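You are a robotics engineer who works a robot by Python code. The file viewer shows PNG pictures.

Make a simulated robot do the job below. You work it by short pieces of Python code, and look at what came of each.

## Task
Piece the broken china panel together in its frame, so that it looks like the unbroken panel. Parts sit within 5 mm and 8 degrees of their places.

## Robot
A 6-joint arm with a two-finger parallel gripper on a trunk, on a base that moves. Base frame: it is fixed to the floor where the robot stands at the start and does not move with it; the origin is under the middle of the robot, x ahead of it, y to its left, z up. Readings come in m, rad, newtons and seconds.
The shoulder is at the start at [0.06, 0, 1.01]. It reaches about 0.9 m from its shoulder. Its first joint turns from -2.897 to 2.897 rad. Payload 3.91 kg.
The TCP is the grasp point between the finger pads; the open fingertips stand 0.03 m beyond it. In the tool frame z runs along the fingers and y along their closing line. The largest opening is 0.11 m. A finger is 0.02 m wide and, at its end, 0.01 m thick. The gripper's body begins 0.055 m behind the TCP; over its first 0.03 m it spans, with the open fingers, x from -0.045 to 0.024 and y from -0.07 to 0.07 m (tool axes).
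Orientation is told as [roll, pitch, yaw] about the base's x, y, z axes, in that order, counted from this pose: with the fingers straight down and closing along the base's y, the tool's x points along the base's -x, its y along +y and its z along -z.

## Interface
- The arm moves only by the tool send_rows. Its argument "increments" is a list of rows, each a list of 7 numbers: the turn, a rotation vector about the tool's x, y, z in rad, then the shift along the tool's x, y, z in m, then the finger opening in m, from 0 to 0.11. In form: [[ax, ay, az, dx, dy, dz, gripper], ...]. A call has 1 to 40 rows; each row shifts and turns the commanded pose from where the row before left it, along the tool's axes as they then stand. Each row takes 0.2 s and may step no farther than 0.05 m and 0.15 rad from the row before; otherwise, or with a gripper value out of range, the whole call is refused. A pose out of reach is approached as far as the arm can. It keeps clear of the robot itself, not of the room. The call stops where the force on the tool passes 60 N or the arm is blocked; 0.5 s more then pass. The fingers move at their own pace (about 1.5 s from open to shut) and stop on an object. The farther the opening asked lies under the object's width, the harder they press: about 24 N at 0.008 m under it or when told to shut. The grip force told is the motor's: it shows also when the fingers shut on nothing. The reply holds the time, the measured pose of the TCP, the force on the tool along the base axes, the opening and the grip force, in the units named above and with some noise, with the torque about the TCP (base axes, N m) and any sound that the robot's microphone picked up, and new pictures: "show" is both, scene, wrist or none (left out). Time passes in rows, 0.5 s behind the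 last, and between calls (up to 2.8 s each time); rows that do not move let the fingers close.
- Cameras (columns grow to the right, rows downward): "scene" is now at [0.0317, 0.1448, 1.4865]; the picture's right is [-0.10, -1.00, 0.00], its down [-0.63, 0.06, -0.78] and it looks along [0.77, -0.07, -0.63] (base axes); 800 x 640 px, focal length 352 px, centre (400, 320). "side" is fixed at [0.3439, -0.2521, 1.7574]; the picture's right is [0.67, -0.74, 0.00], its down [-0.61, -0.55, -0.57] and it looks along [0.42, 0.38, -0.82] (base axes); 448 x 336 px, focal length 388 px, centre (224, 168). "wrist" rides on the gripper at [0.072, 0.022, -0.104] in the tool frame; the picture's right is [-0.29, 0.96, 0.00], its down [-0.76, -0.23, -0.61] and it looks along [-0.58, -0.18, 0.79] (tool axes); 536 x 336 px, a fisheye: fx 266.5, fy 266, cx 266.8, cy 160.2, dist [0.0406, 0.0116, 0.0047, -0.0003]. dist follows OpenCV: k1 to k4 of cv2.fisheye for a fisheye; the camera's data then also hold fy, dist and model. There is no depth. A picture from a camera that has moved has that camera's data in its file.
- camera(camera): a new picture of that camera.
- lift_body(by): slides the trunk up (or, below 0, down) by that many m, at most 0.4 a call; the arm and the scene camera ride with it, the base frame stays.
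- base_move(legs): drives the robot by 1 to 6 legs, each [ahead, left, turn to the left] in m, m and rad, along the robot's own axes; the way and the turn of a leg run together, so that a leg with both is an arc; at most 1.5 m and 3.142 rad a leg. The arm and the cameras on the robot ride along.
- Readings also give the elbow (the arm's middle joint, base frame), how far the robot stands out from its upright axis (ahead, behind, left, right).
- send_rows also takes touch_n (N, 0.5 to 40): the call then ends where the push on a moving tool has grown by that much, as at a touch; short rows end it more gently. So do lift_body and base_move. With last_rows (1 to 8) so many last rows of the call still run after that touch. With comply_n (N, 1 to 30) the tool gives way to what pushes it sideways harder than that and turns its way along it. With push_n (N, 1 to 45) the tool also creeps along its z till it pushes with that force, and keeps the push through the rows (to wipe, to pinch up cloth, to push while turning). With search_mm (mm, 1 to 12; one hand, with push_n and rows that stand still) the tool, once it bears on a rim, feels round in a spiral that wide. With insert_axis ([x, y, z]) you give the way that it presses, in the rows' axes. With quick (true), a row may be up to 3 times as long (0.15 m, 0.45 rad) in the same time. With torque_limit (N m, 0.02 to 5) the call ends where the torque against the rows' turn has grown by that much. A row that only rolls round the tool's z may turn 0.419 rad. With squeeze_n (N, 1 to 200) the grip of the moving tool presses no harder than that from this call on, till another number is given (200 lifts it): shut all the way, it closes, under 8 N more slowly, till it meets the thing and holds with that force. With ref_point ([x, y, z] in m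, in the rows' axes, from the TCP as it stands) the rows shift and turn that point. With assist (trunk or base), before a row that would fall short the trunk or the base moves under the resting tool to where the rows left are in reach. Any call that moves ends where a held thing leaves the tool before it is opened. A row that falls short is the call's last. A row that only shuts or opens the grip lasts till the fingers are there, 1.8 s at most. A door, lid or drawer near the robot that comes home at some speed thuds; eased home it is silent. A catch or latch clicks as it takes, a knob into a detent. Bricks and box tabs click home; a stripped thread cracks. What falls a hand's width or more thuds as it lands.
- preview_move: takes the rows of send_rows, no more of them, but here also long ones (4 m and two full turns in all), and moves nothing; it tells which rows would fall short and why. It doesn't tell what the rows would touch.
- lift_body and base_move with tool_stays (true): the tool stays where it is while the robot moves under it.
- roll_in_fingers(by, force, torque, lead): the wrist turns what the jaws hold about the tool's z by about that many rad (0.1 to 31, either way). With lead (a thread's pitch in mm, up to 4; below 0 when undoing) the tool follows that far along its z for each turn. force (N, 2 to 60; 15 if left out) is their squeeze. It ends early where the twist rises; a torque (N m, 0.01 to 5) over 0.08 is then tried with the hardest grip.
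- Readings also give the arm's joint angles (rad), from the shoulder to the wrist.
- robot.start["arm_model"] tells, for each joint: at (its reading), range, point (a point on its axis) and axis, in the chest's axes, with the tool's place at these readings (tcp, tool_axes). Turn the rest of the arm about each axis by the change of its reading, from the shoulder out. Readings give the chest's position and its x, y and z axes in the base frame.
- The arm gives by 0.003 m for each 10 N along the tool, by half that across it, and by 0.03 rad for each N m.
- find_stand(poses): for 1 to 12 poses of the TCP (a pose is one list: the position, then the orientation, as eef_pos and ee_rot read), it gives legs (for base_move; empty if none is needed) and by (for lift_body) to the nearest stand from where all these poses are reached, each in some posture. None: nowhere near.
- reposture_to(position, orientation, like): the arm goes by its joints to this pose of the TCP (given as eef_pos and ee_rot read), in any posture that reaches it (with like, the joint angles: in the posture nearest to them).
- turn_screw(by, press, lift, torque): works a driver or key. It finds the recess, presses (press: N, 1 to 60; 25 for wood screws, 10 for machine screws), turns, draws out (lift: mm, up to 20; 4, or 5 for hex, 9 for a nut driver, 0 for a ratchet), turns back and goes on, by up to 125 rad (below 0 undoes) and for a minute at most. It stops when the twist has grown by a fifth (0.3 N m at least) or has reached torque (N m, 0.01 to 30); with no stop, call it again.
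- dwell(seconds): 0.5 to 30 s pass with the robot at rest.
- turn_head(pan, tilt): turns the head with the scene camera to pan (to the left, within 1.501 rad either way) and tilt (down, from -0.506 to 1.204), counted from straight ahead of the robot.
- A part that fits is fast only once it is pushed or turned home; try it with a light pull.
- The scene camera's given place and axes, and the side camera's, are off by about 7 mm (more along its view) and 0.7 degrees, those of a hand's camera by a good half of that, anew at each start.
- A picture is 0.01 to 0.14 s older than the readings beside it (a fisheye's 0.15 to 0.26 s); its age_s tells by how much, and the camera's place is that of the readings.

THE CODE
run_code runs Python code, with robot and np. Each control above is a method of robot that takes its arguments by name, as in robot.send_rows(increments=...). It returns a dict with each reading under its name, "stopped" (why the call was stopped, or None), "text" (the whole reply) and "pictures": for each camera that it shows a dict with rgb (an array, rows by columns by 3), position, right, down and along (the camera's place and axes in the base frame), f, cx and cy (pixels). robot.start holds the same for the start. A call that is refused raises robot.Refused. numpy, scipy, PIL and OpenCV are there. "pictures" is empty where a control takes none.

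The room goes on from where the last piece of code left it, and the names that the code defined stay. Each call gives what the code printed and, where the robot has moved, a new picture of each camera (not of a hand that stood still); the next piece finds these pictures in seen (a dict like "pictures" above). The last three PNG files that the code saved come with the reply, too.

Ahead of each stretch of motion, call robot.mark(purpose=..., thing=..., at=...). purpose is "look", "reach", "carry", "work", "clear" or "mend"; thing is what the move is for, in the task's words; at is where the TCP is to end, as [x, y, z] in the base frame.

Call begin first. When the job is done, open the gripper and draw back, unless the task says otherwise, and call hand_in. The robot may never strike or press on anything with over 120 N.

Request:
begin()

```text
The code runs in /workdir/runs/start0.
time: 0.0
eef_pos: [0.3612, 0.0426, 1.068]
ee_rot: [0.001, 0.0, 0.0]
ft_force: [-0.5, -0.3, 0.7]
ft_torque: [-0.01, -0.01, 0.01]
finger_gap: 0.11
grip_force: 0.1
joint angles: [-0.138, 0.035, 0.0, 1.751, 0.0, 1.356, 0.138]
elbow: [0.0432, -0.0007, 1.3765]
trunk travel left (down, up): [-0.45, 0.14]
robot x, y, heading: [0.0013, -0.0008, -0.004]
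stands out: [0.407, 0.296, 0.296, 0.296]
chest position: [0.0002, 0.001, 1.0101]
chest axes: [[1.0, 0.0, -0.0002], [0.0, 1.0, -0.0005], [0.0002, 0.0005, 1.0]]
head pan, tilt: [-0.096, 0.684]
at 0 s; pictures: scene, wrist, side
```

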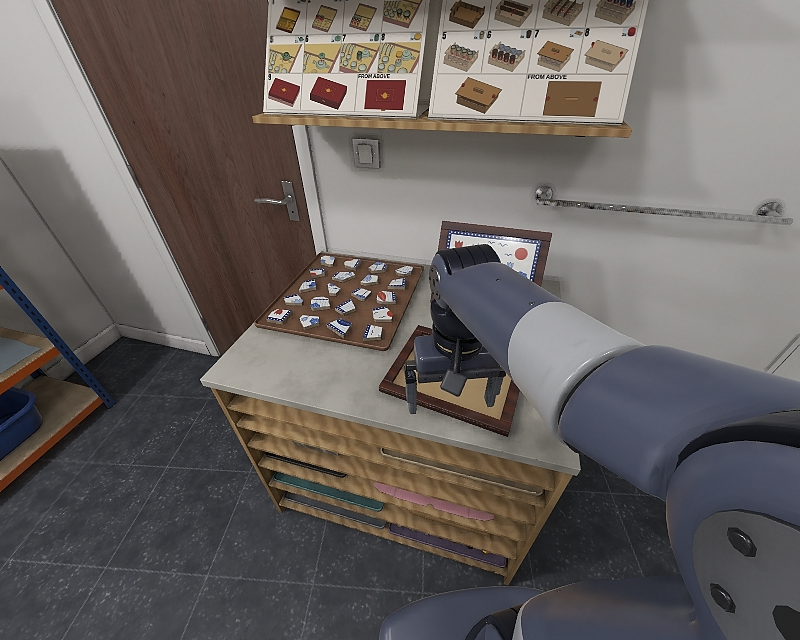

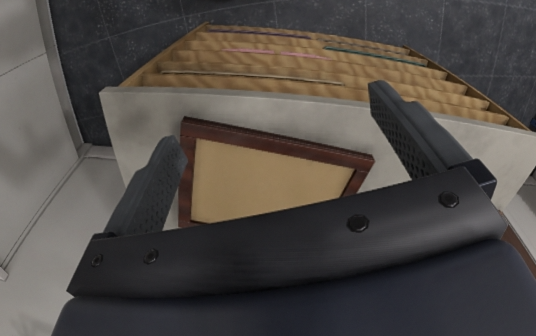

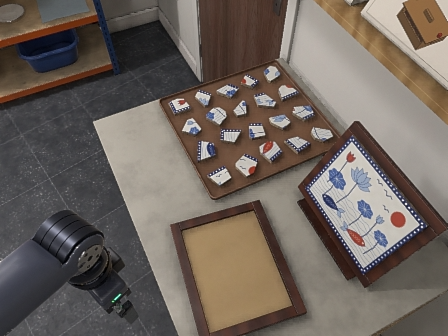

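```python
import cv2, json, os
from PIL import Image
print(os.getcwd())
S=robot.start
print(S.keys())
for k,v in S['pictures'].items():
    print(k,{a:(b if a!='rgb' else b.shape) for a,b in v.items()})
print(S['arm_model'])
print(S['text'])
def save(name,img,scale=1,box=None,interp=cv2.INTER_CUBIC):
    if box is not None:
        img=img[box[1]:box[3],box[0]:box[2]]
    if scale!=1:
        img=cv2.resize(img,None,fx=scale,fy=scale,interpolation=interp)
    Image.fromarray(np.ascontiguousarray(img).astype(np.uint8)).save(name)
P=S['pictures']
save('a.png',P['scene']['rgb'],4,(240,200,580,450))
save('b.png',P['side']['rgb'],4,(140,40,448,336))
```

```text
/workdir/runs/start0
dict_keys(['stopped', 'text', 'time', 'eef_pos', 'ee_rot', 'ft_force', 'ft_torque', 'finger_gap', 'grip_force', 'joint angles', 'elbow', 'trunk travel left (down, up)', 'robot x, y, heading', 'stands out', 'chest position', 'chest axes', 'head pan, tilt', 'pictures', 'arm_model'])
scene {'position': array([0.0317, 0.1448, 1.4865]), 'right': array([-9.520e-02, -9.955e-01,  5.000e-04]), 'down': array([-0.6289,  0.0598, -0.7752]), 'along': array([ 0.7717, -0.0742, -0.6317]), 'f': 352.0, 'cx': 400.0, 'cy': 320.0, 'age_s': 0.027, 'rgb': (640, 800, 3)}
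wrist {'position': array([0.2893, 0.0653, 1.1722]), 'right': array([ 2.901e-01,  9.570e-01, -7.000e-04]), 'down': array([ 0.7596, -0.2298,  0.6083]), 'along': array([ 0.582 , -0.177 , -0.7937]), 'f': 266.5, 'cx': 266.8, 'cy': 160.2, 'fy': 266.0, 'dist': array([ 0.0406,  0.0116,  0.0047, -0.0003]), 'model': 'fisheye', 'age_s': 0.236, 'rgb': (336, 536, 3)}
side {'position': array([ 0.3439, -0.2521,  1.7574]), 'right': array([ 0.6745, -0.7382,  0.    ]), 'down': array([-0.607 , -0.5546, -0.5691]), 'along': array([ 0.4202,  0.3839, -0.8222]), 'f': 388.5, 'cx': 224.0, 'cy': 168.0, 'age_s': 0.041, 'rgb': (336, 448, 3)}
{'at': [-0.13875, 0.03508, 0.0, 1.75091, 0.0, 1.3556, 0.13858], 'range': [[-2.86234, 2.86234], [-1.46608, 2.05949], [0.0, 0.0], [0.03491, 2.6529], [-2.86234, 2.86234], [-2.00713, 2.00713], [-3.00197, 3.00197]], 'point': [[0.0599, -0.0004, -0.1655], [0.0598, -0.0005, 0.0002], [0.0636, 0.0, 0.1093], [0.0428, -0.0031, 0.365], [0.1405, 0.0106, 0.3127], [0.3615, 0.0415, 0.264], [0.3615, 0.0415, 0.194]], 'axis': [[0.0002, 0.0005, -1.0], [-0.1383, 0.9904, 0.0005], [0.0, 0.0, 0.0], [-0.1383, 0.9904, 0.0005], [0.9676, 0.1352, -0.2133], [-0.1382, 0.9904, 0.0005], [0.0001, 0.0005, -1.0]], 'slides': [False, False, False, False, False, False, False], 'tcp': [0.3615, 0.0416, 0.059], 'tool_axes': [[-1.0, -0.0002, -0.0001], [-0.0002, 1.0, 0.0005], [0.0001, 0.0005, -1.0]]}
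time: 0.0
eef_pos: [0.3612, 0.0426, 1.068]
ee_rot: [0.001, 0.0, 0.0]
ft_force: [-0.5, -0.3, 0.7]
ft_torque: [-0.01, -0.01, 0.01]
finger_gap: 0.11
grip_force: 0.1
joint angles: [-0.138, 0.035, 0.0, 1.751, 0.0, 1.356, 0.138]
elbow: [0.0432, -0.0007, 1.3765]
trunk travel left (down, up): [-0.45, 0.14]
robot x, y, heading: [0.0013, -0.0008, -0.004]
stands out: [0.407, 0.296, 0.296, 0.296]
chest position: [0.0002, 0.001, 1.0101]
chest axes: [[1.0, 0.0, -0.0002], [0.0, 1.0, -0.0005], [0.0002, 0.0005, 1.0]]
head pan, tilt: [-0.096, 0.684]
at 0 s; pictures: a.png, b.png
```

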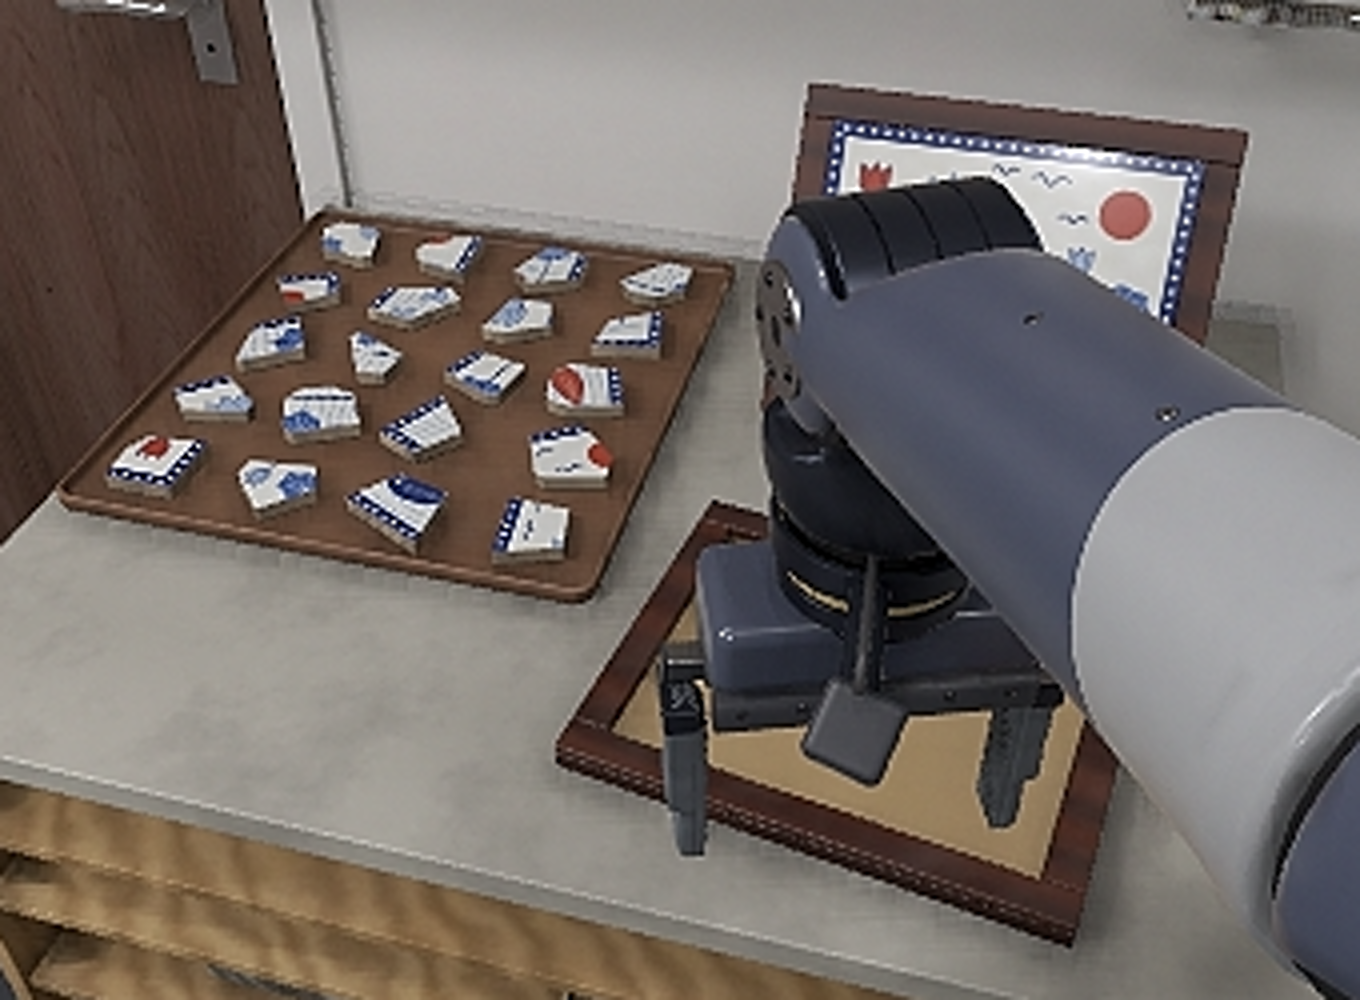

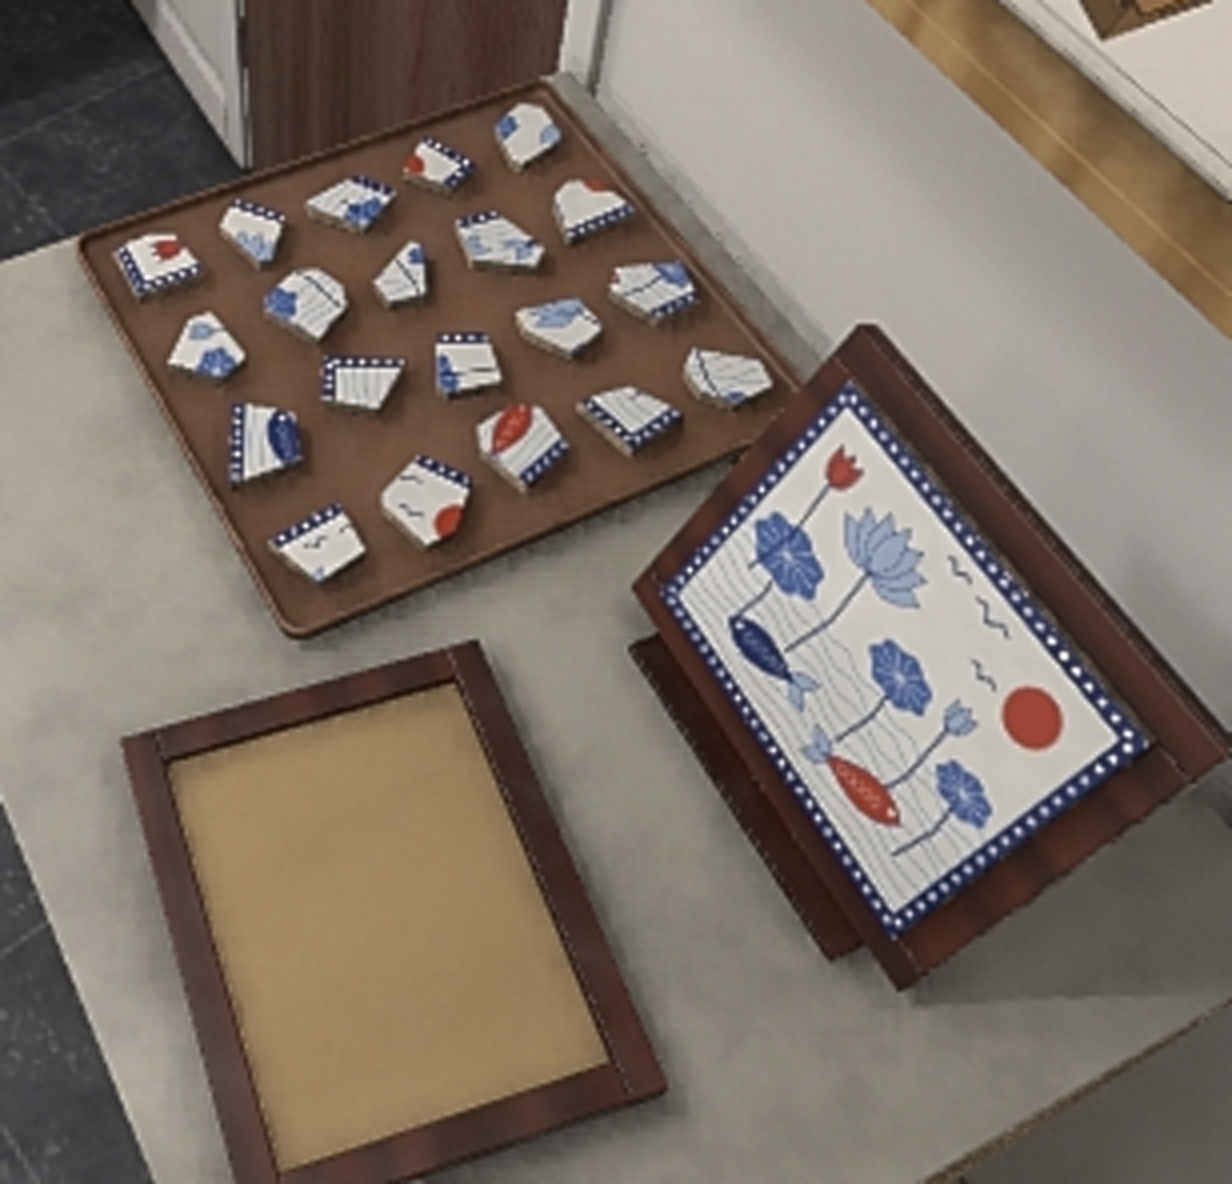

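```python
import time
def grab(cam,n=8):
    ims=[];last=None
    for i in range(n):
        r=robot.camera(camera=cam)
        last=r['pictures'][cam]
        ims.append(last['rgb'].astype(np.float32))
    d=dict(last); d['rgb']=np.mean(ims,0); d['all']=ims
    return d
t=time.time()
sc0=grab('scene',8); sd0=grab('side',12)
print(time.time()-t)
print(np.std(sc0['all'],0).mean(),np.std(sd0['all'],0).mean())
print({k:v for k,v in sc0.items() if k not in('rgb','all')})
save('a.png',sc0['rgb'],7,(250,240,430,360))
save('b.png',sd0['rgb'],7,(150,50,350,210))
save('c.png',sd0['rgb'],7,(290,110,448,295))
print(os.cpu_count())
```

```text
8.846409797668457
0.68973196 0.73423743
{'position': array([0.0317, 0.1448, 1.4865]), 'right': array([-9.520e-02, -9.955e-01,  5.000e-04]), 'down': array([-0.6289,  0.0598, -0.7752]), 'along': array([ 0.7717, -0.0742, -0.6317]), 'f': 352.0, 'cx': 400.0, 'cy': 320.0, 'age_s': 0.027}
2
at 0 s; pictures: a.png, b.png, c.png
```

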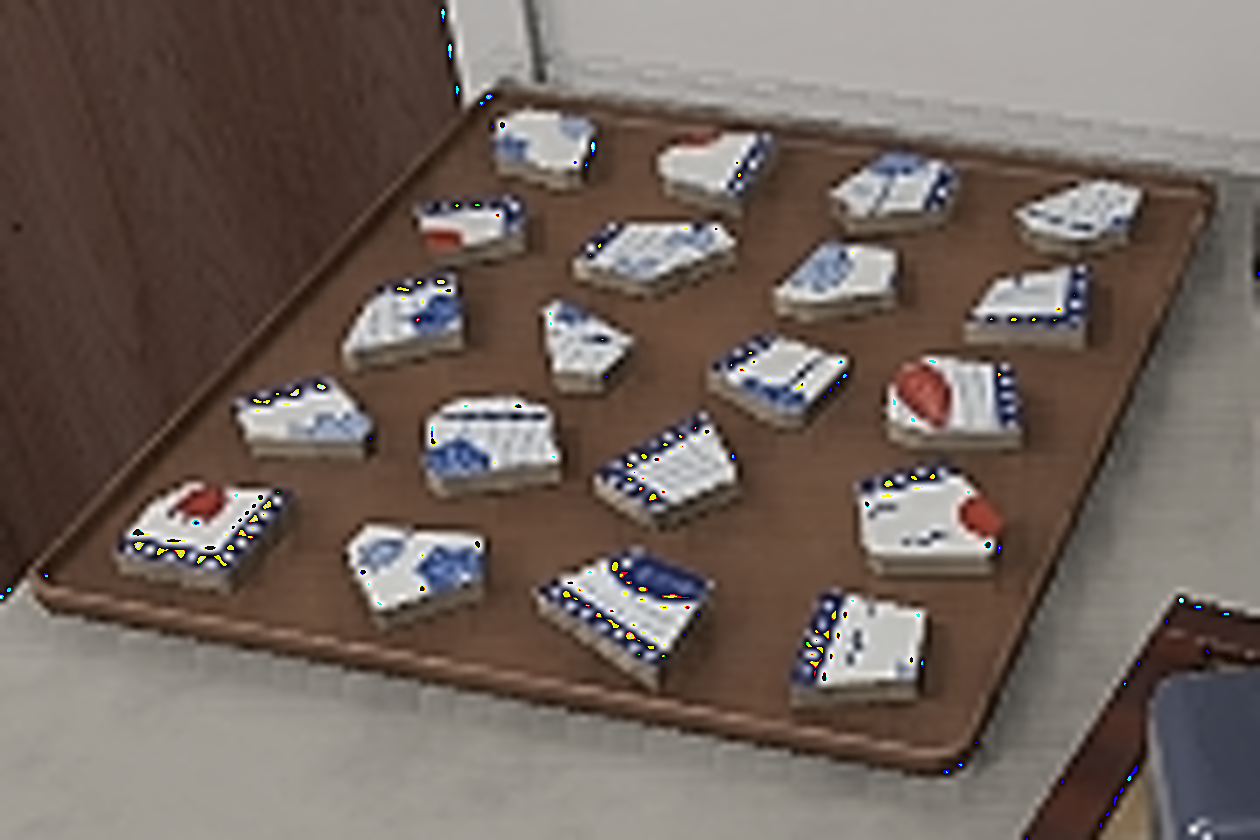

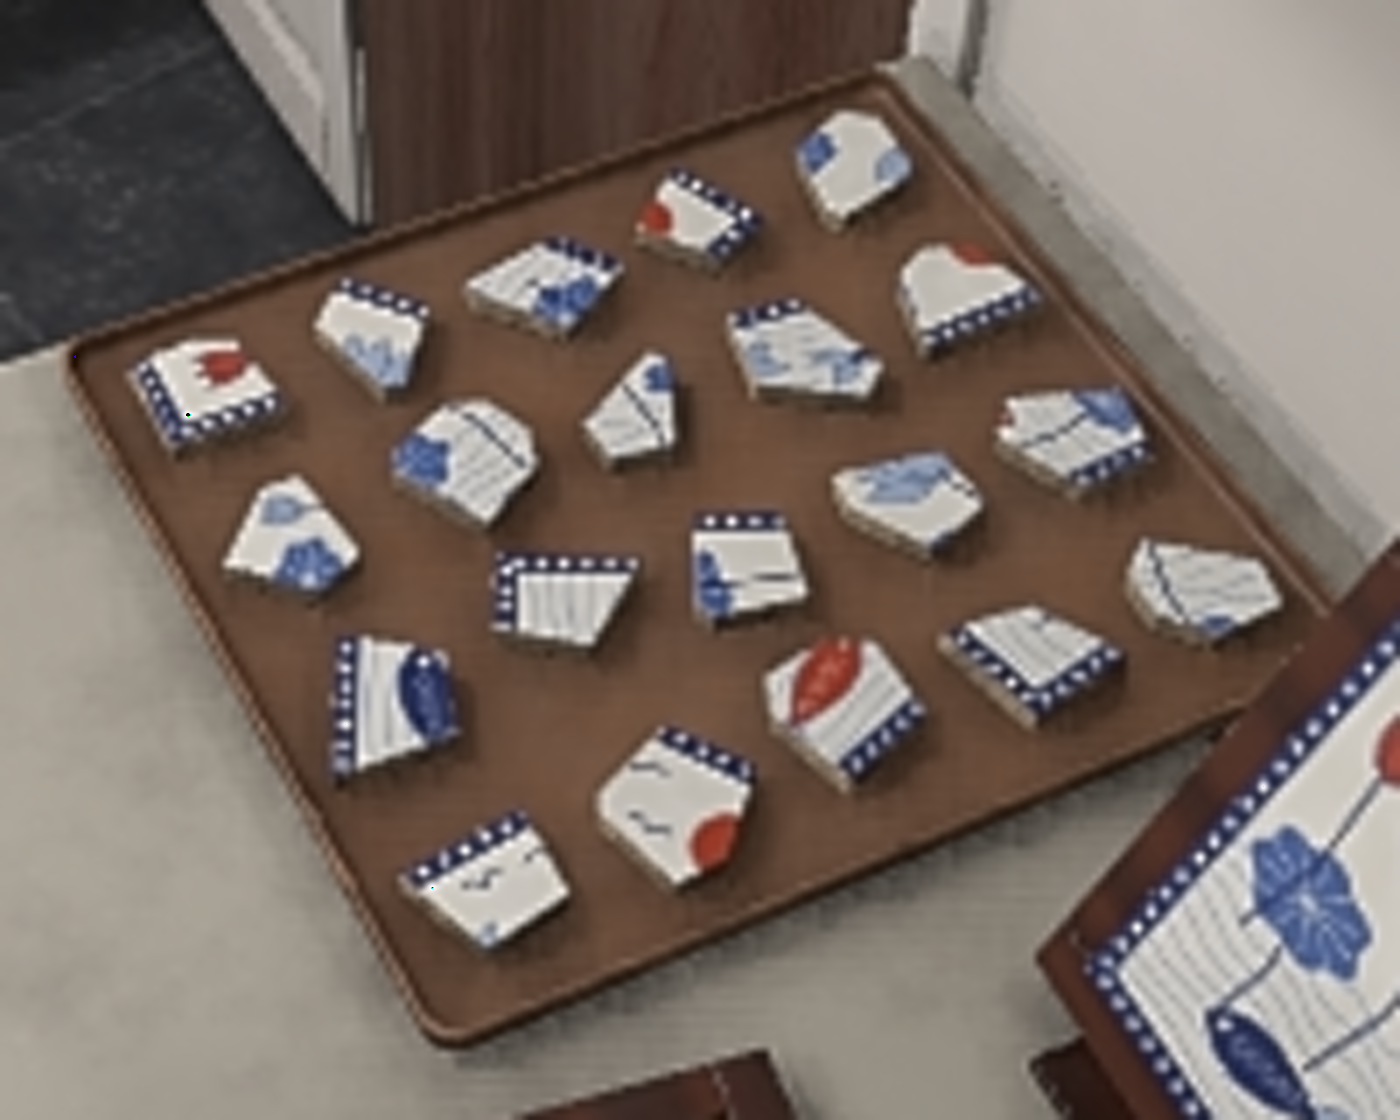

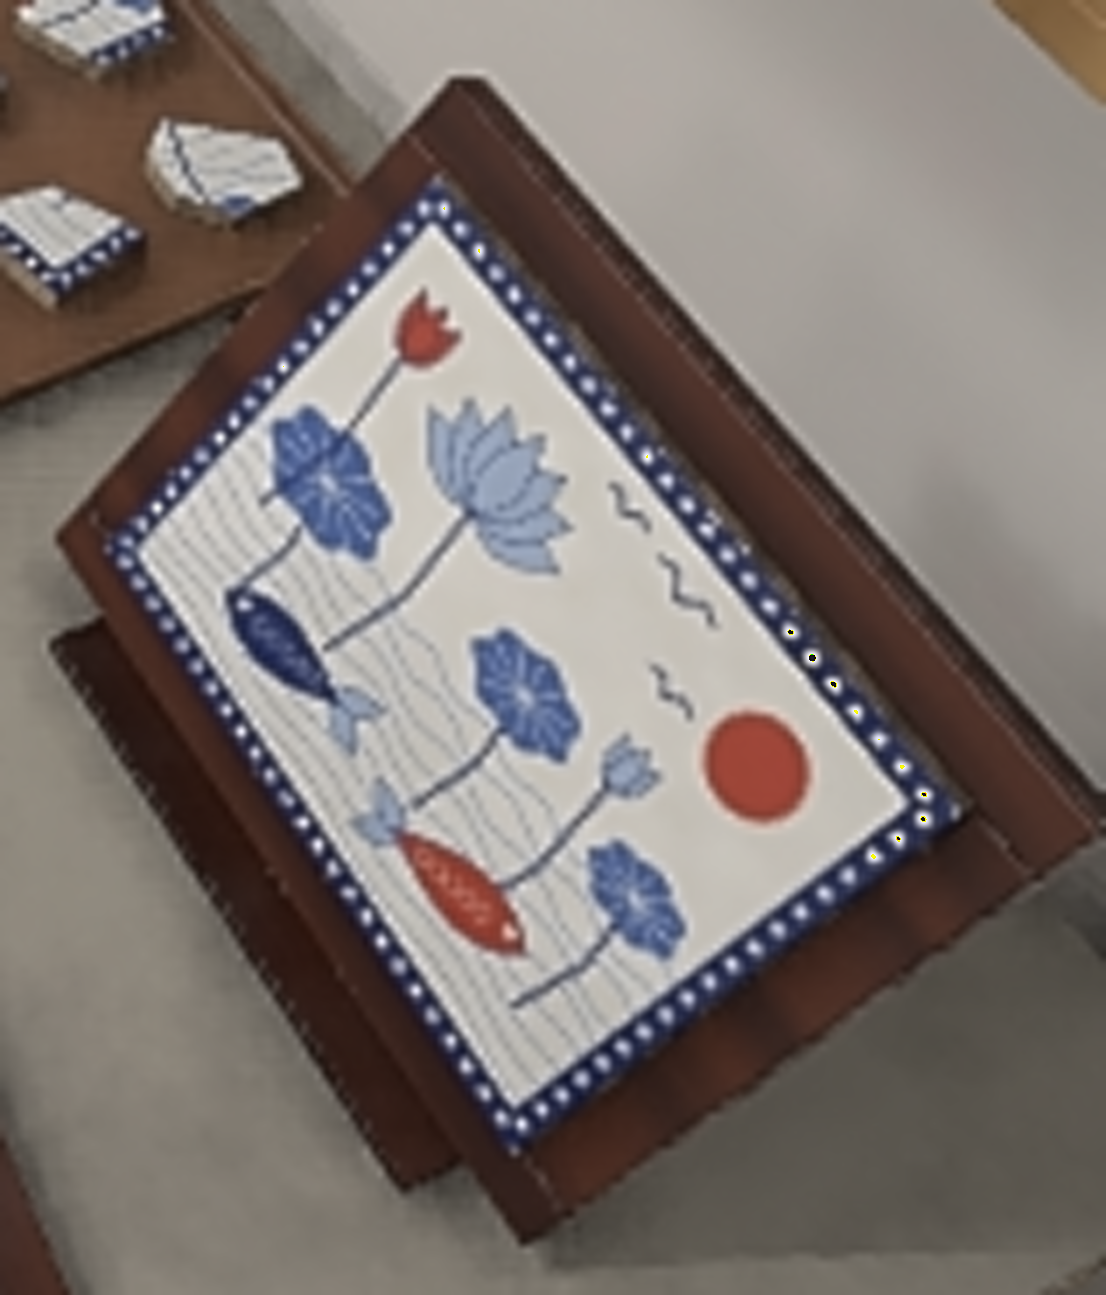

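```python
from scipy.spatial.transform import Rotation as Rot
from scipy.optimize import least_squares, minimize
def save(name,img,scale=1,box=None,interp=cv2.INTER_CUBIC):
    if box is not None:
        img=img[box[1]:box[3],box[0]:box[2]]
    if scale!=1:
        img=cv2.resize(img.astype(np.float32),None,fx=scale,fy=scale,interpolation=interp)
    Image.fromarray(np.clip(np.ascontiguousarray(img),0,255).astype(np.uint8)).save(name)
def camR(c):
    R=np.stack([c['right'],c['down'],c['along']],1)
    u,s,vt=np.linalg.svd(R); return u@vt
def proj(c,X):
    X=np.asarray(X,float); p=(X-c['position'])@camR(c)
    if c.get('model')=='fisheye':
        r=np.hypot(p[...,0],p[...,1]); th=np.arctan2(r,p[...,2]); k=c['dist']
        td=th*(1+k[0]*th**2+k[1]*th**4+k[2]*th**6+k[3]*th**8)
        s=td/np.maximum(r,1e-12)
        return np.stack([c['f']*p[...,0]*s+c['cx'],c['fy']*p[...,1]*s+c['cy']],-1)
    return np.stack([c['f']*p[...,0]/p[...,2]+c['cx'],c['f']*p[...,1]/p[...,2]+c['cy']],-1)
def ray(c,uv):
    uv=np.asarray(uv,float)
    x=(uv[...,0]-c['cx'])/c['f']; y=(uv[...,1]-c['cy'])/c.get('fy',c['f'])
    if c.get('model')=='fisheye':
        td=np.hypot(x,y); th=td.copy(); k=c['dist']
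        for i in range(12):
            f=th*(1+k[0]*th**2+k[1]*th**4+k[2]*th**6+k[3]*th**8)-td
            df=1+3*k[0]*th**2+5*k[1]*th**4+7*k[2]*th**6+9*k[3]*th**8
            th=th-f/df
        s=np.sin(th)/np.maximum(td,1e-12)
        d=np.stack([x*s,y*s,np.cos(th)],-1)
    else:
        d=np.stack([x,y,np.ones_like(x)],-1); d/=np.linalg.norm(d,axis=-1,keepdims=True)
    return d@camR(c).T
def onz(c,uv,z):
    d=ray(c,uv); t=(z-c['position'][2])/d[...,2]
    return c['position']+d*t[...,None]
def tri(obs):
    A=np.zeros((3,3));b=np.zeros(3)
    for c,uv in obs:
        d=ray(c,uv); M=np.eye(3)-np.outer(d,d); A+=M; b+=M@c['position']
    X=np.linalg.solve(A,b)
    return X,[np.round(proj(c,X)-uv,2) for c,uv in obs]
def up(p,sc,o): return (np.array(p,float)+.5)/sc-.5+np.array(o)
pairs={'tulip inner corner':((215,550),(190,420)),'tulip':((200,500),(222,365)),'leaf':((450,570),(305,565)),
'corner inner':((625,475),(520,573)),'corner2 inner':((1065,312),(1035,690)),'redfish':((920,392),(826,675)),'sun':((982,517),(715,842)),
'far blue':((510,148),(817,152)),'bird':((853,645),(480,880))}
for k,(a,b) in pairs.items():
    print(k,tri([(sc0,up(a,7,(250,240))),(sd0,up(b,7,(150,50)))]))
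for k,(a,b) in {'frame near-left':((557,742),(122,738)),'frame far-left':((714,502),(476,640)),'frame in near-left':((611,733),(166,761)),'frame in near right':((1043,876),(278,1174)),
 'ref TL':((836,119),(851,378)),'ref TR':((1205,160),(1153,746)),'ref sun':((1125,215),(1032,718)),'ref tulip':((876,178),(843,470))}.items():
    print(k,tri([(sc0,up(a,4,(240,200))),(sd0,up(b,4,(140,40)))]))
```

```text
tulip inner corner (array([0.86696561, 0.42396351, 0.84694194]), [array([-2.81, -2.52]), array([1.  , 3.29])])
tulip (array([0.89817222, 0.43485212, 0.85042774]), [array([-2.84, -2.57]), array([1.04, 3.35])])
leaf (array([0.83973787, 0.32375714, 0.85024052]), [array([-2.69, -2.47]), array([0.88, 3.32])])
corner inner (array([0.90130157, 0.2545837 , 0.84728538]), [array([-2.36, -2.2 ]), array([0.77, 3.11])])
corner2 inner (array([0.99661416, 0.05193078, 0.85423664]), [array([-1.65, -1.52]), array([0.53, 2.45])])
redfish (array([0.94739149, 0.12299826, 0.84849439]), [array([-1.85, -1.72]), array([0.59, 2.64])])
sun (array([0.84913456, 0.10183173, 0.85152289]), [array([-1.9 , -1.72]), array([0.54, 2.62])])
far blue (array([1.19622335, 0.32671101, 0.84648454]), [array([-2.23, -2.22]), array([0.85, 3.21])])
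bird (array([0.77146502, 0.15853409, 0.85242241]), [array([-2.06, -1.87]), array([0.56, 2.7 ])])
frame near-left (array([0.5778354 , 0.14709469, 0.85391554]), [array([-2.3 , -2.06]), array([0.38, 2.8 ])])
frame far-left (array([0.78764829, 0.02629394, 0.8516902 ]), [array([-1.95, -1.71]), array([0.48, 2.7 ])])
frame in near-left (array([0.58602649, 0.11561881, 0.8498199 ]), [array([-2.56, -2.29]), array([0.4 , 3.18])])
frame in near right (array([ 0.45626586, -0.1057351 ,  0.85746617]), [array([-1.61, -1.26]), array([0.01, 2.01])])
ref TL (array([ 0.97843612, -0.08390153,  1.04671523]), [array([-1.5 , -1.42]), array([0.55, 2.49])])
ref TR (array([ 0.8744211 , -0.32057314,  1.05098813]), [array([-0.51, -0.36]), array([0.2 , 0.84])])
ref sun (array([ 0.8725827 , -0.2703868 ,  1.01397975]), [array([-1.05, -0.78]), array([0.37, 1.69])])
ref tulip (array([ 0.94372771, -0.10960408,  1.01514906]), [array([-1.31, -1.18]), array([0.46, 2.11])])
at 0 s; pictures: none, as the robot has not moved
```

```python
def ortho(c,z,x0,x1,y0,y1,res,img=None,yaw=0.,org=(0,0),interp=cv2.INTER_CUBIC):
    # image: up = +x', right = -y'  (x',y' frame rotated by yaw about org)
    xs=np.arange(x1,x0,-res); ys=np.arange(y1,y0,-res)
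    Y,X=np.meshgrid(ys,xs)
    cs,sn=np.cos(yaw),np.sin(yaw)
    W=np.stack([org[0]+cs*X-sn*Y,org[1]+sn*X+cs*Y,np.full_like(X,z)],-1)
    uv=proj(c,W).astype(np.float32)
    return cv2.remap((c['rgb'] if img is None else img).astype(np.float32),uv[...,0],uv[...,1],interp)
o1=ortho(sd0,0.835,0.2,1.4,-0.6,0.8,0.0015); o2=ortho(sc0,0.835,0.2,1.4,-0.6,0.8,0.0015)
save('a.png',o1); save('b.png',o2)
for p in [(202,380),(579,470),(320,253)]: print(onz(sc0,p,0.835))
for p in [(94,121),(176,330),(278,59)]: print(onz(sd0,p,0.835))
# ref
cor=np.array([up(p,7,(290,110)) for p in [(437,177),(963,812),(517,1155),(103,548)]],np.float32)
Wd,Hd=1300,900
H=cv2.getPerspectiveTransform(np.float32([[50,50],[Wd+50,50],[Wd+50,Hd+50],[50,Hd+50]]),cor)
save('c.png',cv2.warpPerspective(sd0['rgb'],H,(Wd+100,Hd+100),flags=cv2.INTER_CUBIC|cv2.WARP_INVERSE_MAP))
for p in [(166,761),(458,681),(610,1060),(278,1174)]: print(onz(sd0,up(p,4,(140,40)),0.845))
```

```text
[0.64390323 0.56767438 0.835     ]
[ 0.34007089 -0.23107491  0.835     ]
[1.25999779 0.33410126 0.835     ]
[0.67190946 0.60253543 0.835     ]
[ 0.41678638 -0.03982186  0.835     ]
[1.29650618 0.3561483  0.835     ]
[0.59283204 0.12474521 0.845     ]
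[0.76423458 0.0234817  0.845     ]
[ 0.63392976 -0.19908832  0.845     ]
[ 0.46081135 -0.10082186  0.845     ]
at 0 s; pictures: a.png, b.png, c.png
```

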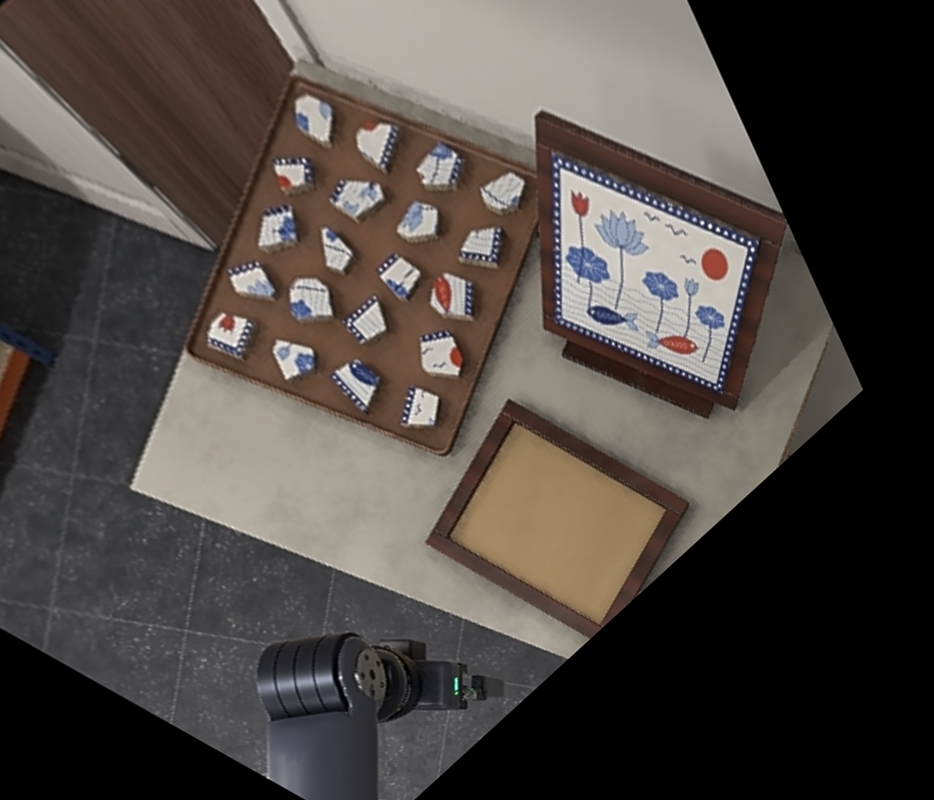

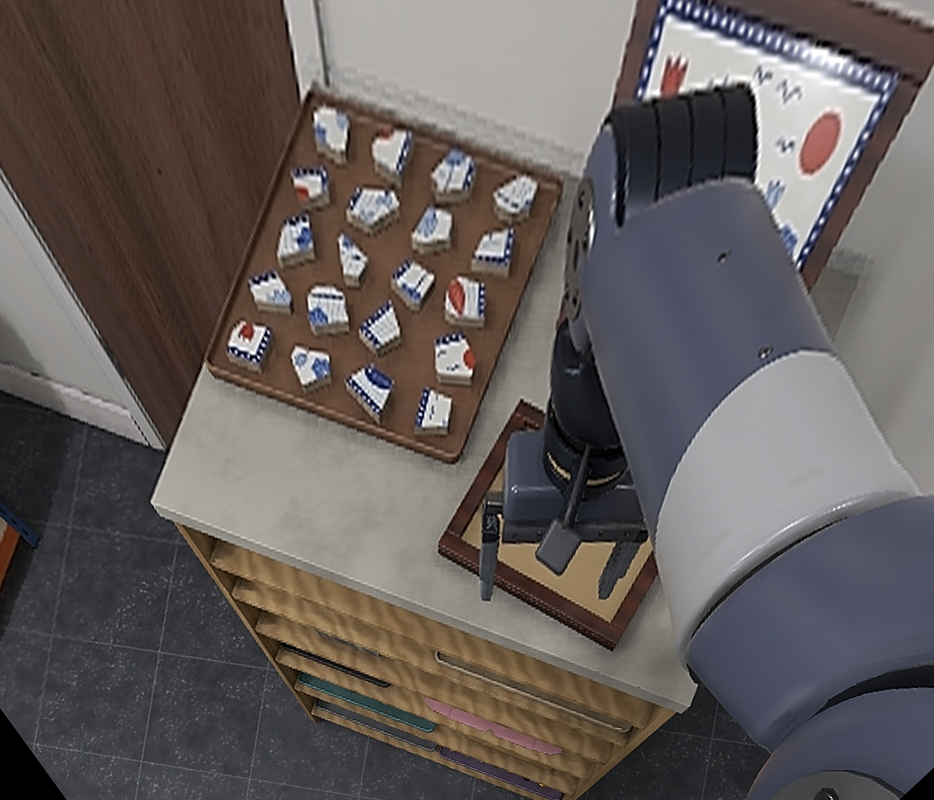

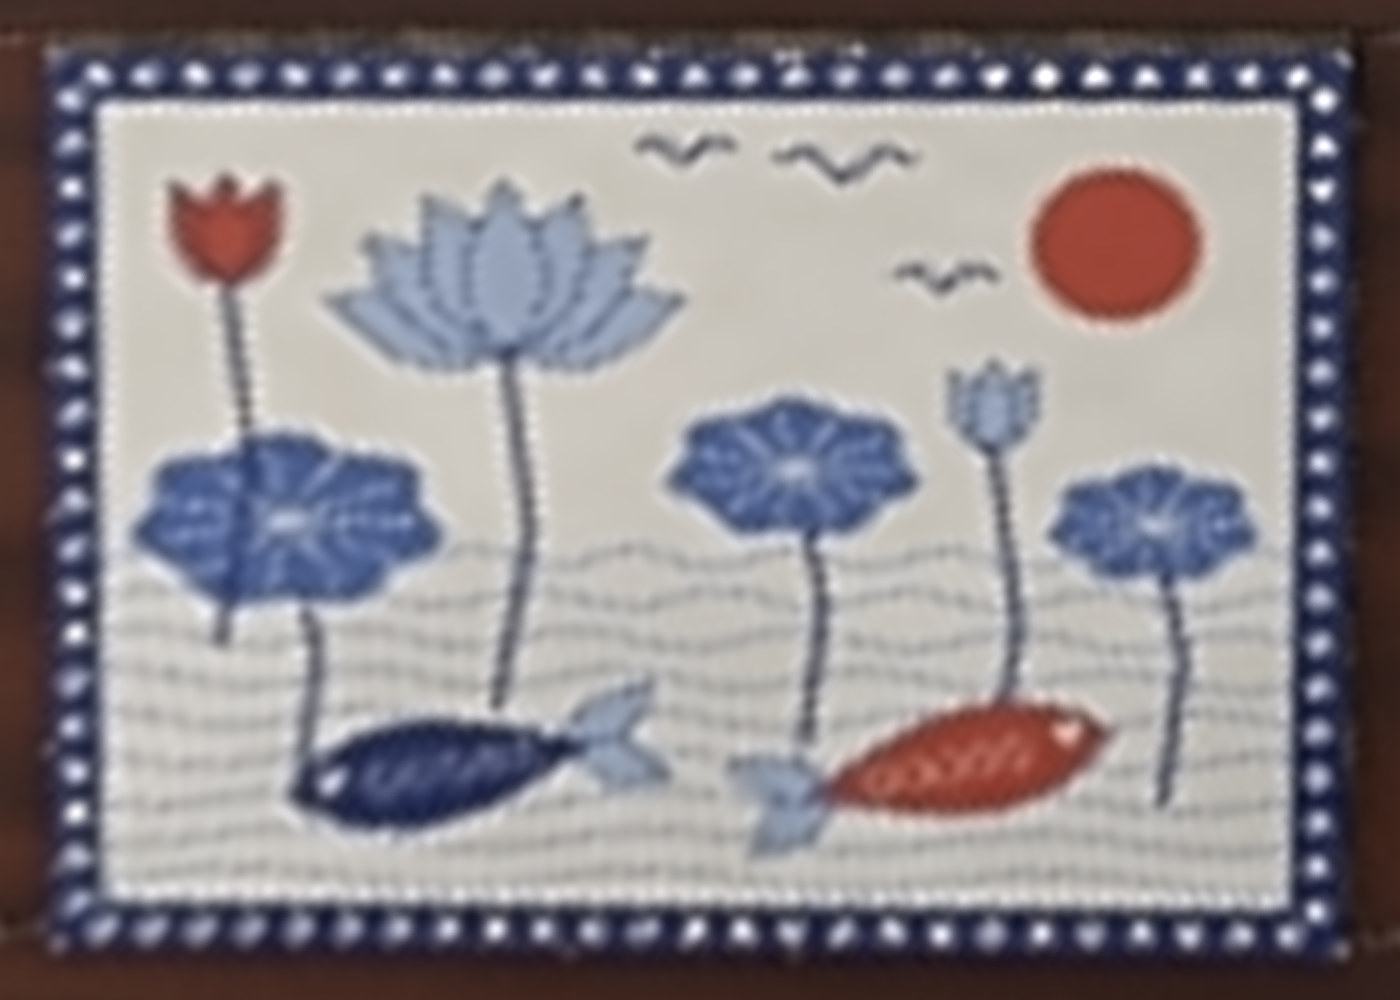

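```python
yawT=np.radians(-21.2); nT=np.array([np.cos(yawT),np.sin(yawT)]); tT=np.array([-nT[1],nT[0]])
def nt(X): X=np.asarray(X); return np.round(np.array([X[...,:2]@nT,X[...,:2]@tT]).T,3)
def xy(n,t): return n*nT+t*tT
print('cabinet feet',[nt(onz(sc0,p,0)) for p in [(280,511),(508,585)]])
print('top',[nt(onz(sc0,p,0.835)) for p in [(202,380),(579,470),(320,253)]],[nt(onz(sd0,p,0.835)) for p in [(94,121),(176,330),(278,59)]])
print('floor wall',[nt(onz(sc0,p,0)) for p in [(215,355),(120,337),(112,406),(40,378)]])
pc7={0:(208,390),1:(372,335),2:(548,285),3:(700,213),4:(853,163),5:(292,538),6:(466,457),7:(636,410),8:(800,350),9:(960,295),
10:(392,700),11:(560,597),12:(745,562),13:(908,498),14:(1072,432),15:(490,880),16:(680,800),17:(843,705),18:(1035,655),19:(1200,588)}
pcw={k:onz(sd0,up(v,7,(150,50)),0.852) for k,v in pc7.items()}
for k in pcw: print(k,np.round(pcw[k],3),nt(pcw[k]))
for k,p in [(0,(0.85,0.86)),(14,None),(19,None),(4,None),(13,None),(12,None)]:
    r=robot.find_stand(poses=[[pcw[k][0],pcw[k][1],0.877,0,0,yawT]])
    print(k,r['text'])
save('a.png',sc0['rgb'],3,(200,90,660,330))
save('b.png',sd0['rgb'],3)
```

```text
cabinet feet [array([0.435, 0.775]), array([ 0.432, -0.116])]
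top [array([0.395, 0.762]), array([ 0.401, -0.092]), array([1.054, 0.767])] [array([0.409, 0.805]), array([0.403, 0.114]), array([1.08 , 0.801])]
floor wall [array([1.116, 1.611]), array([1.09 , 2.294]), array([0.657, 1.875]), array([0.698, 2.427])]
0 [0.89  0.44  0.852] [0.671 0.732]
1 [0.965 0.409 0.852] [0.752 0.731]
2 [1.045 0.371 0.852] [0.84  0.724]
3 [1.13  0.35  0.852] [0.927 0.735]
4 [1.207 0.318 0.852] [1.011 0.733]
5 [0.853 0.349 0.852] [0.669 0.634]
6 [0.939 0.325 0.852] [0.758 0.643]
7 [1.012 0.288 0.852] [0.84  0.635]
8 [1.092 0.257 0.852] [0.925 0.634]
9 [1.17  0.224 0.852] [1.01  0.632]
10 [0.819 0.255 0.852] [0.671 0.534]
11 [0.908 0.24  0.852] [0.759 0.552]
12 [0.976 0.194 0.852] [0.84  0.534]
13 [1.053 0.164 0.852] [0.923 0.534]
14 [1.135 0.134 0.852] [1.009 0.535]
15 [0.78  0.163 0.852] [0.668 0.434]
16 [0.861 0.132 0.852] [0.755 0.435]
17 [0.944 0.114 0.852] [0.839 0.447]
18 [1.02  0.07  0.852] [0.925 0.434]
19 [1.097 0.04  0.852] [1.009 0.434]
0 legs: [[0.3, 0.525, 0.0]]
by: 0.0
14 legs: None
by: None
19 legs: None
by: None
4 legs: [[1.05, 0.825, 0.0]]
by: 0.0
13 legs: None
by: None
12 legs: None
by: None
at 0 s; pictures: scene, wrist, side, a.png, b.png
```

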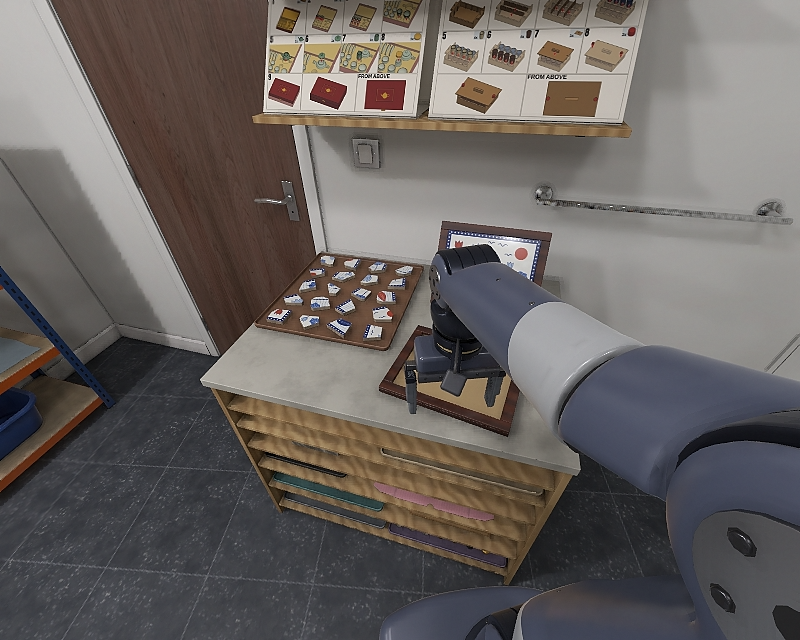

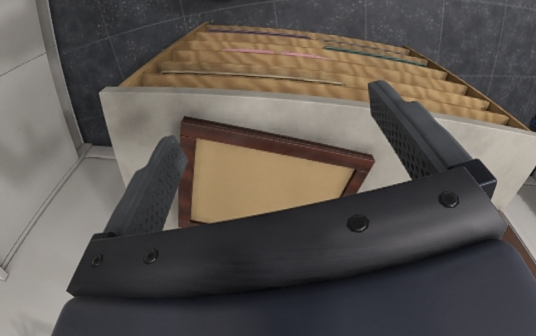

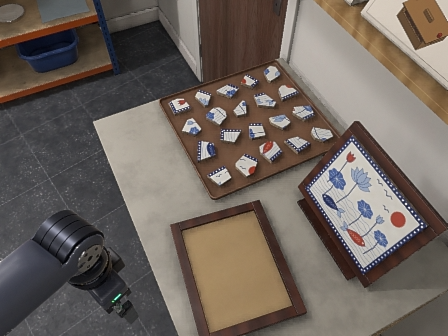

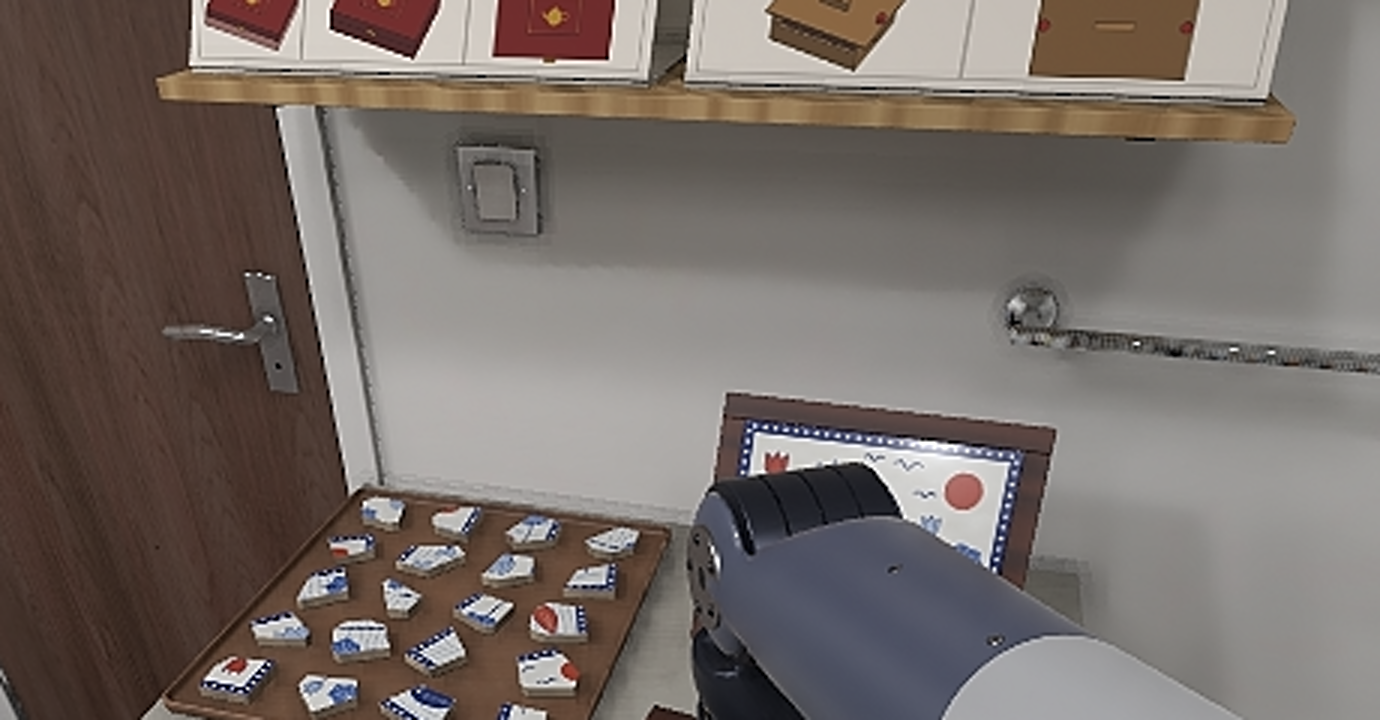

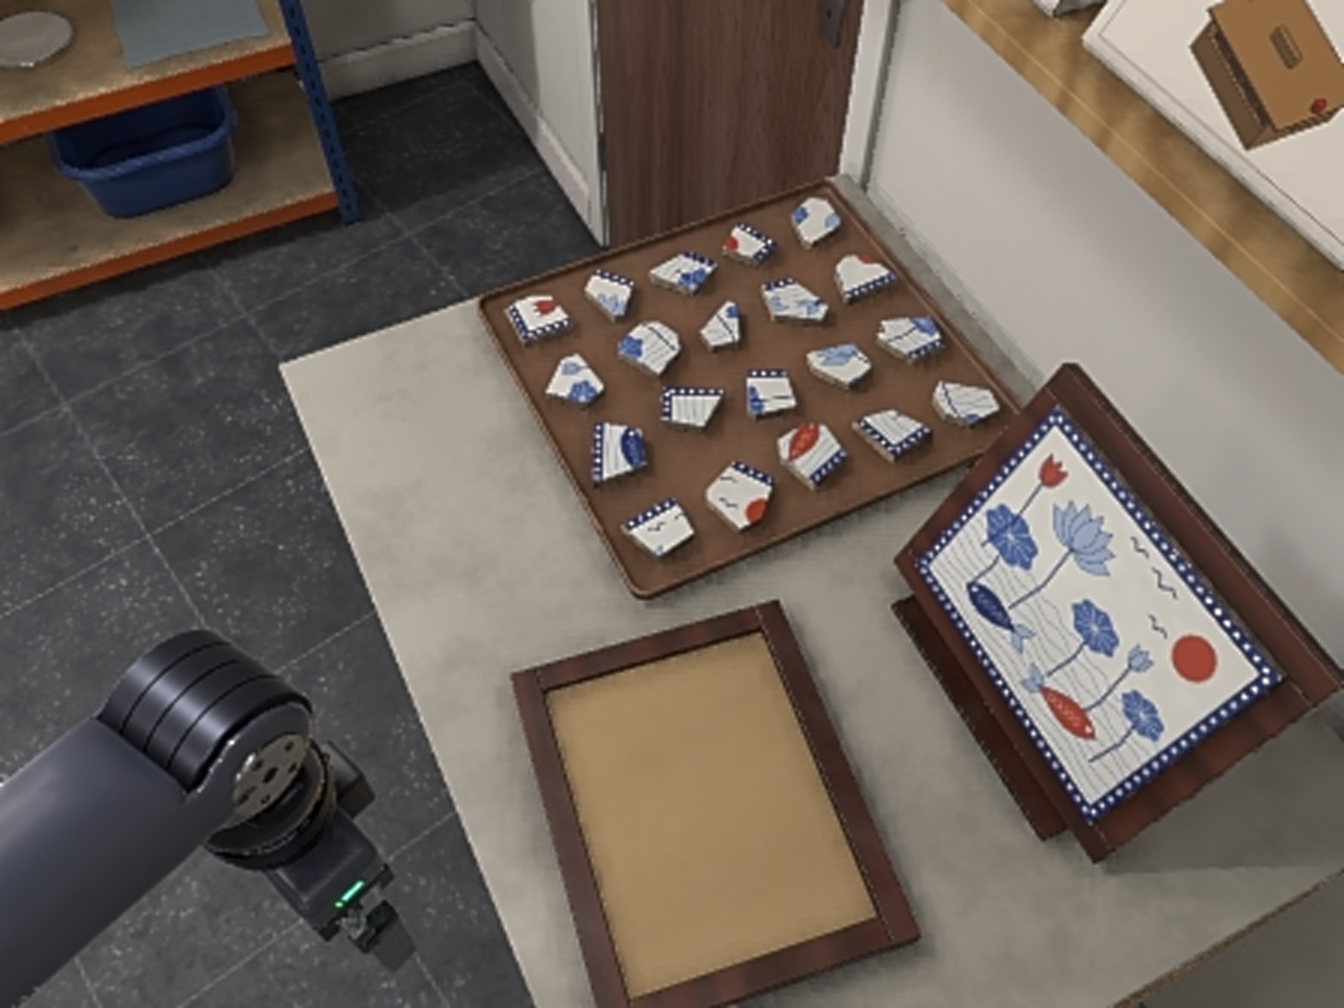

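```python
r=robot.camera(camera='wrist'); print(r.keys()); print(r['text'])
L=[robot.camera(camera='wrist') for i in range(8)]
for r in L: 
    p=r['pictures']['wrist']; print(r.get('time'),r.get('eef_pos'),r.get('ee_rot'),p['position'],p['along'],p['right'],r.get('joint angles'),r.get('robot x, y, heading'))
w0=dict(L[-1]['pictures']['wrist']); w0['rgb']=np.mean([r['pictures']['wrist']['rgb'] for r in L],0)
save('a.png',w0['rgb']*1.4,3)
save('b.png',sc0['rgb']*1.4,9,(390,330,520,430))
print(robot.preview_move(increments=[[0,0,0,-0.38,0,0,0.1]])['text'])
print(robot.preview_move(increments=[[0,0,0,-0.38,0,0.2,0.1]])['text'])
print(robot.preview_move(increments=[[0,0,0,-0.41,0,0.25,0.1]])['text'])
```

```text
dict_keys(['stopped', 'text', 'taken', 'pictures'])
taken
None None None [0.2893 0.0653 1.1722] [ 0.582  -0.177  -0.7937] [ 2.901e-01  9.570e-01 -7.000e-04] None None
None None None [0.2893 0.0653 1.1722] [ 0.582  -0.177  -0.7937] [ 2.901e-01  9.570e-01 -7.000e-04] None None
None None None [0.2893 0.0653 1.1722] [ 0.582  -0.177  -0.7937] [ 2.901e-01  9.570e-01 -7.000e-04] None None
None None None [0.2893 0.0653 1.1722] [ 0.582  -0.177  -0.7937] [ 2.901e-01  9.570e-01 -7.000e-04] None None
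None None None [0.2893 0.0653 1.1722] [ 0.582  -0.177  -0.7937] [ 2.901e-01  9.570e-01 -7.000e-04] None None
None None None [0.2893 0.0653 1.1722] [ 0.582  -0.177  -0.7937] [ 2.901e-01  9.570e-01 -7.000e-04] None None
None None None [0.2893 0.0653 1.1722] [ 0.582  -0.177  -0.7937] [ 2.901e-01  9.570e-01 -7.000e-04] None None
None None None [0.2893 0.0653 1.1722] [ 0.582  -0.177  -0.7937] [ 2.901e-01  9.570e-01 -7.000e-04] None None
would fall short: row 1 (row 1: joint 3 at its end (1 is at the shoulder); short by 0.036 m and 0.0 rad; no clear posture reaches the last pose from here; it does with the base 0.1 m ahead and 0.0 to the left; it does with the tool turned by [0.0, -0.524, 0.0] rad about the base axes; with assist the robot looks for a place from which the rows are in reach)
every row is in reach
would fall short: row 1 (row 1: joint 3 at its end (1 is at the shoulder); short by 0.017 m and 0.0 rad; no clear posture reaches the last pose from here; it does with the base 0.1 m ahead and 0.0 to the left; it does with the tool turned by [0.367, -0.367, 0.0] rad about the base axes; with assist the robot looks for a place from which the rows are in reach)
at 0 s; pictures: scene, wrist, side, a.png, b.png
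```

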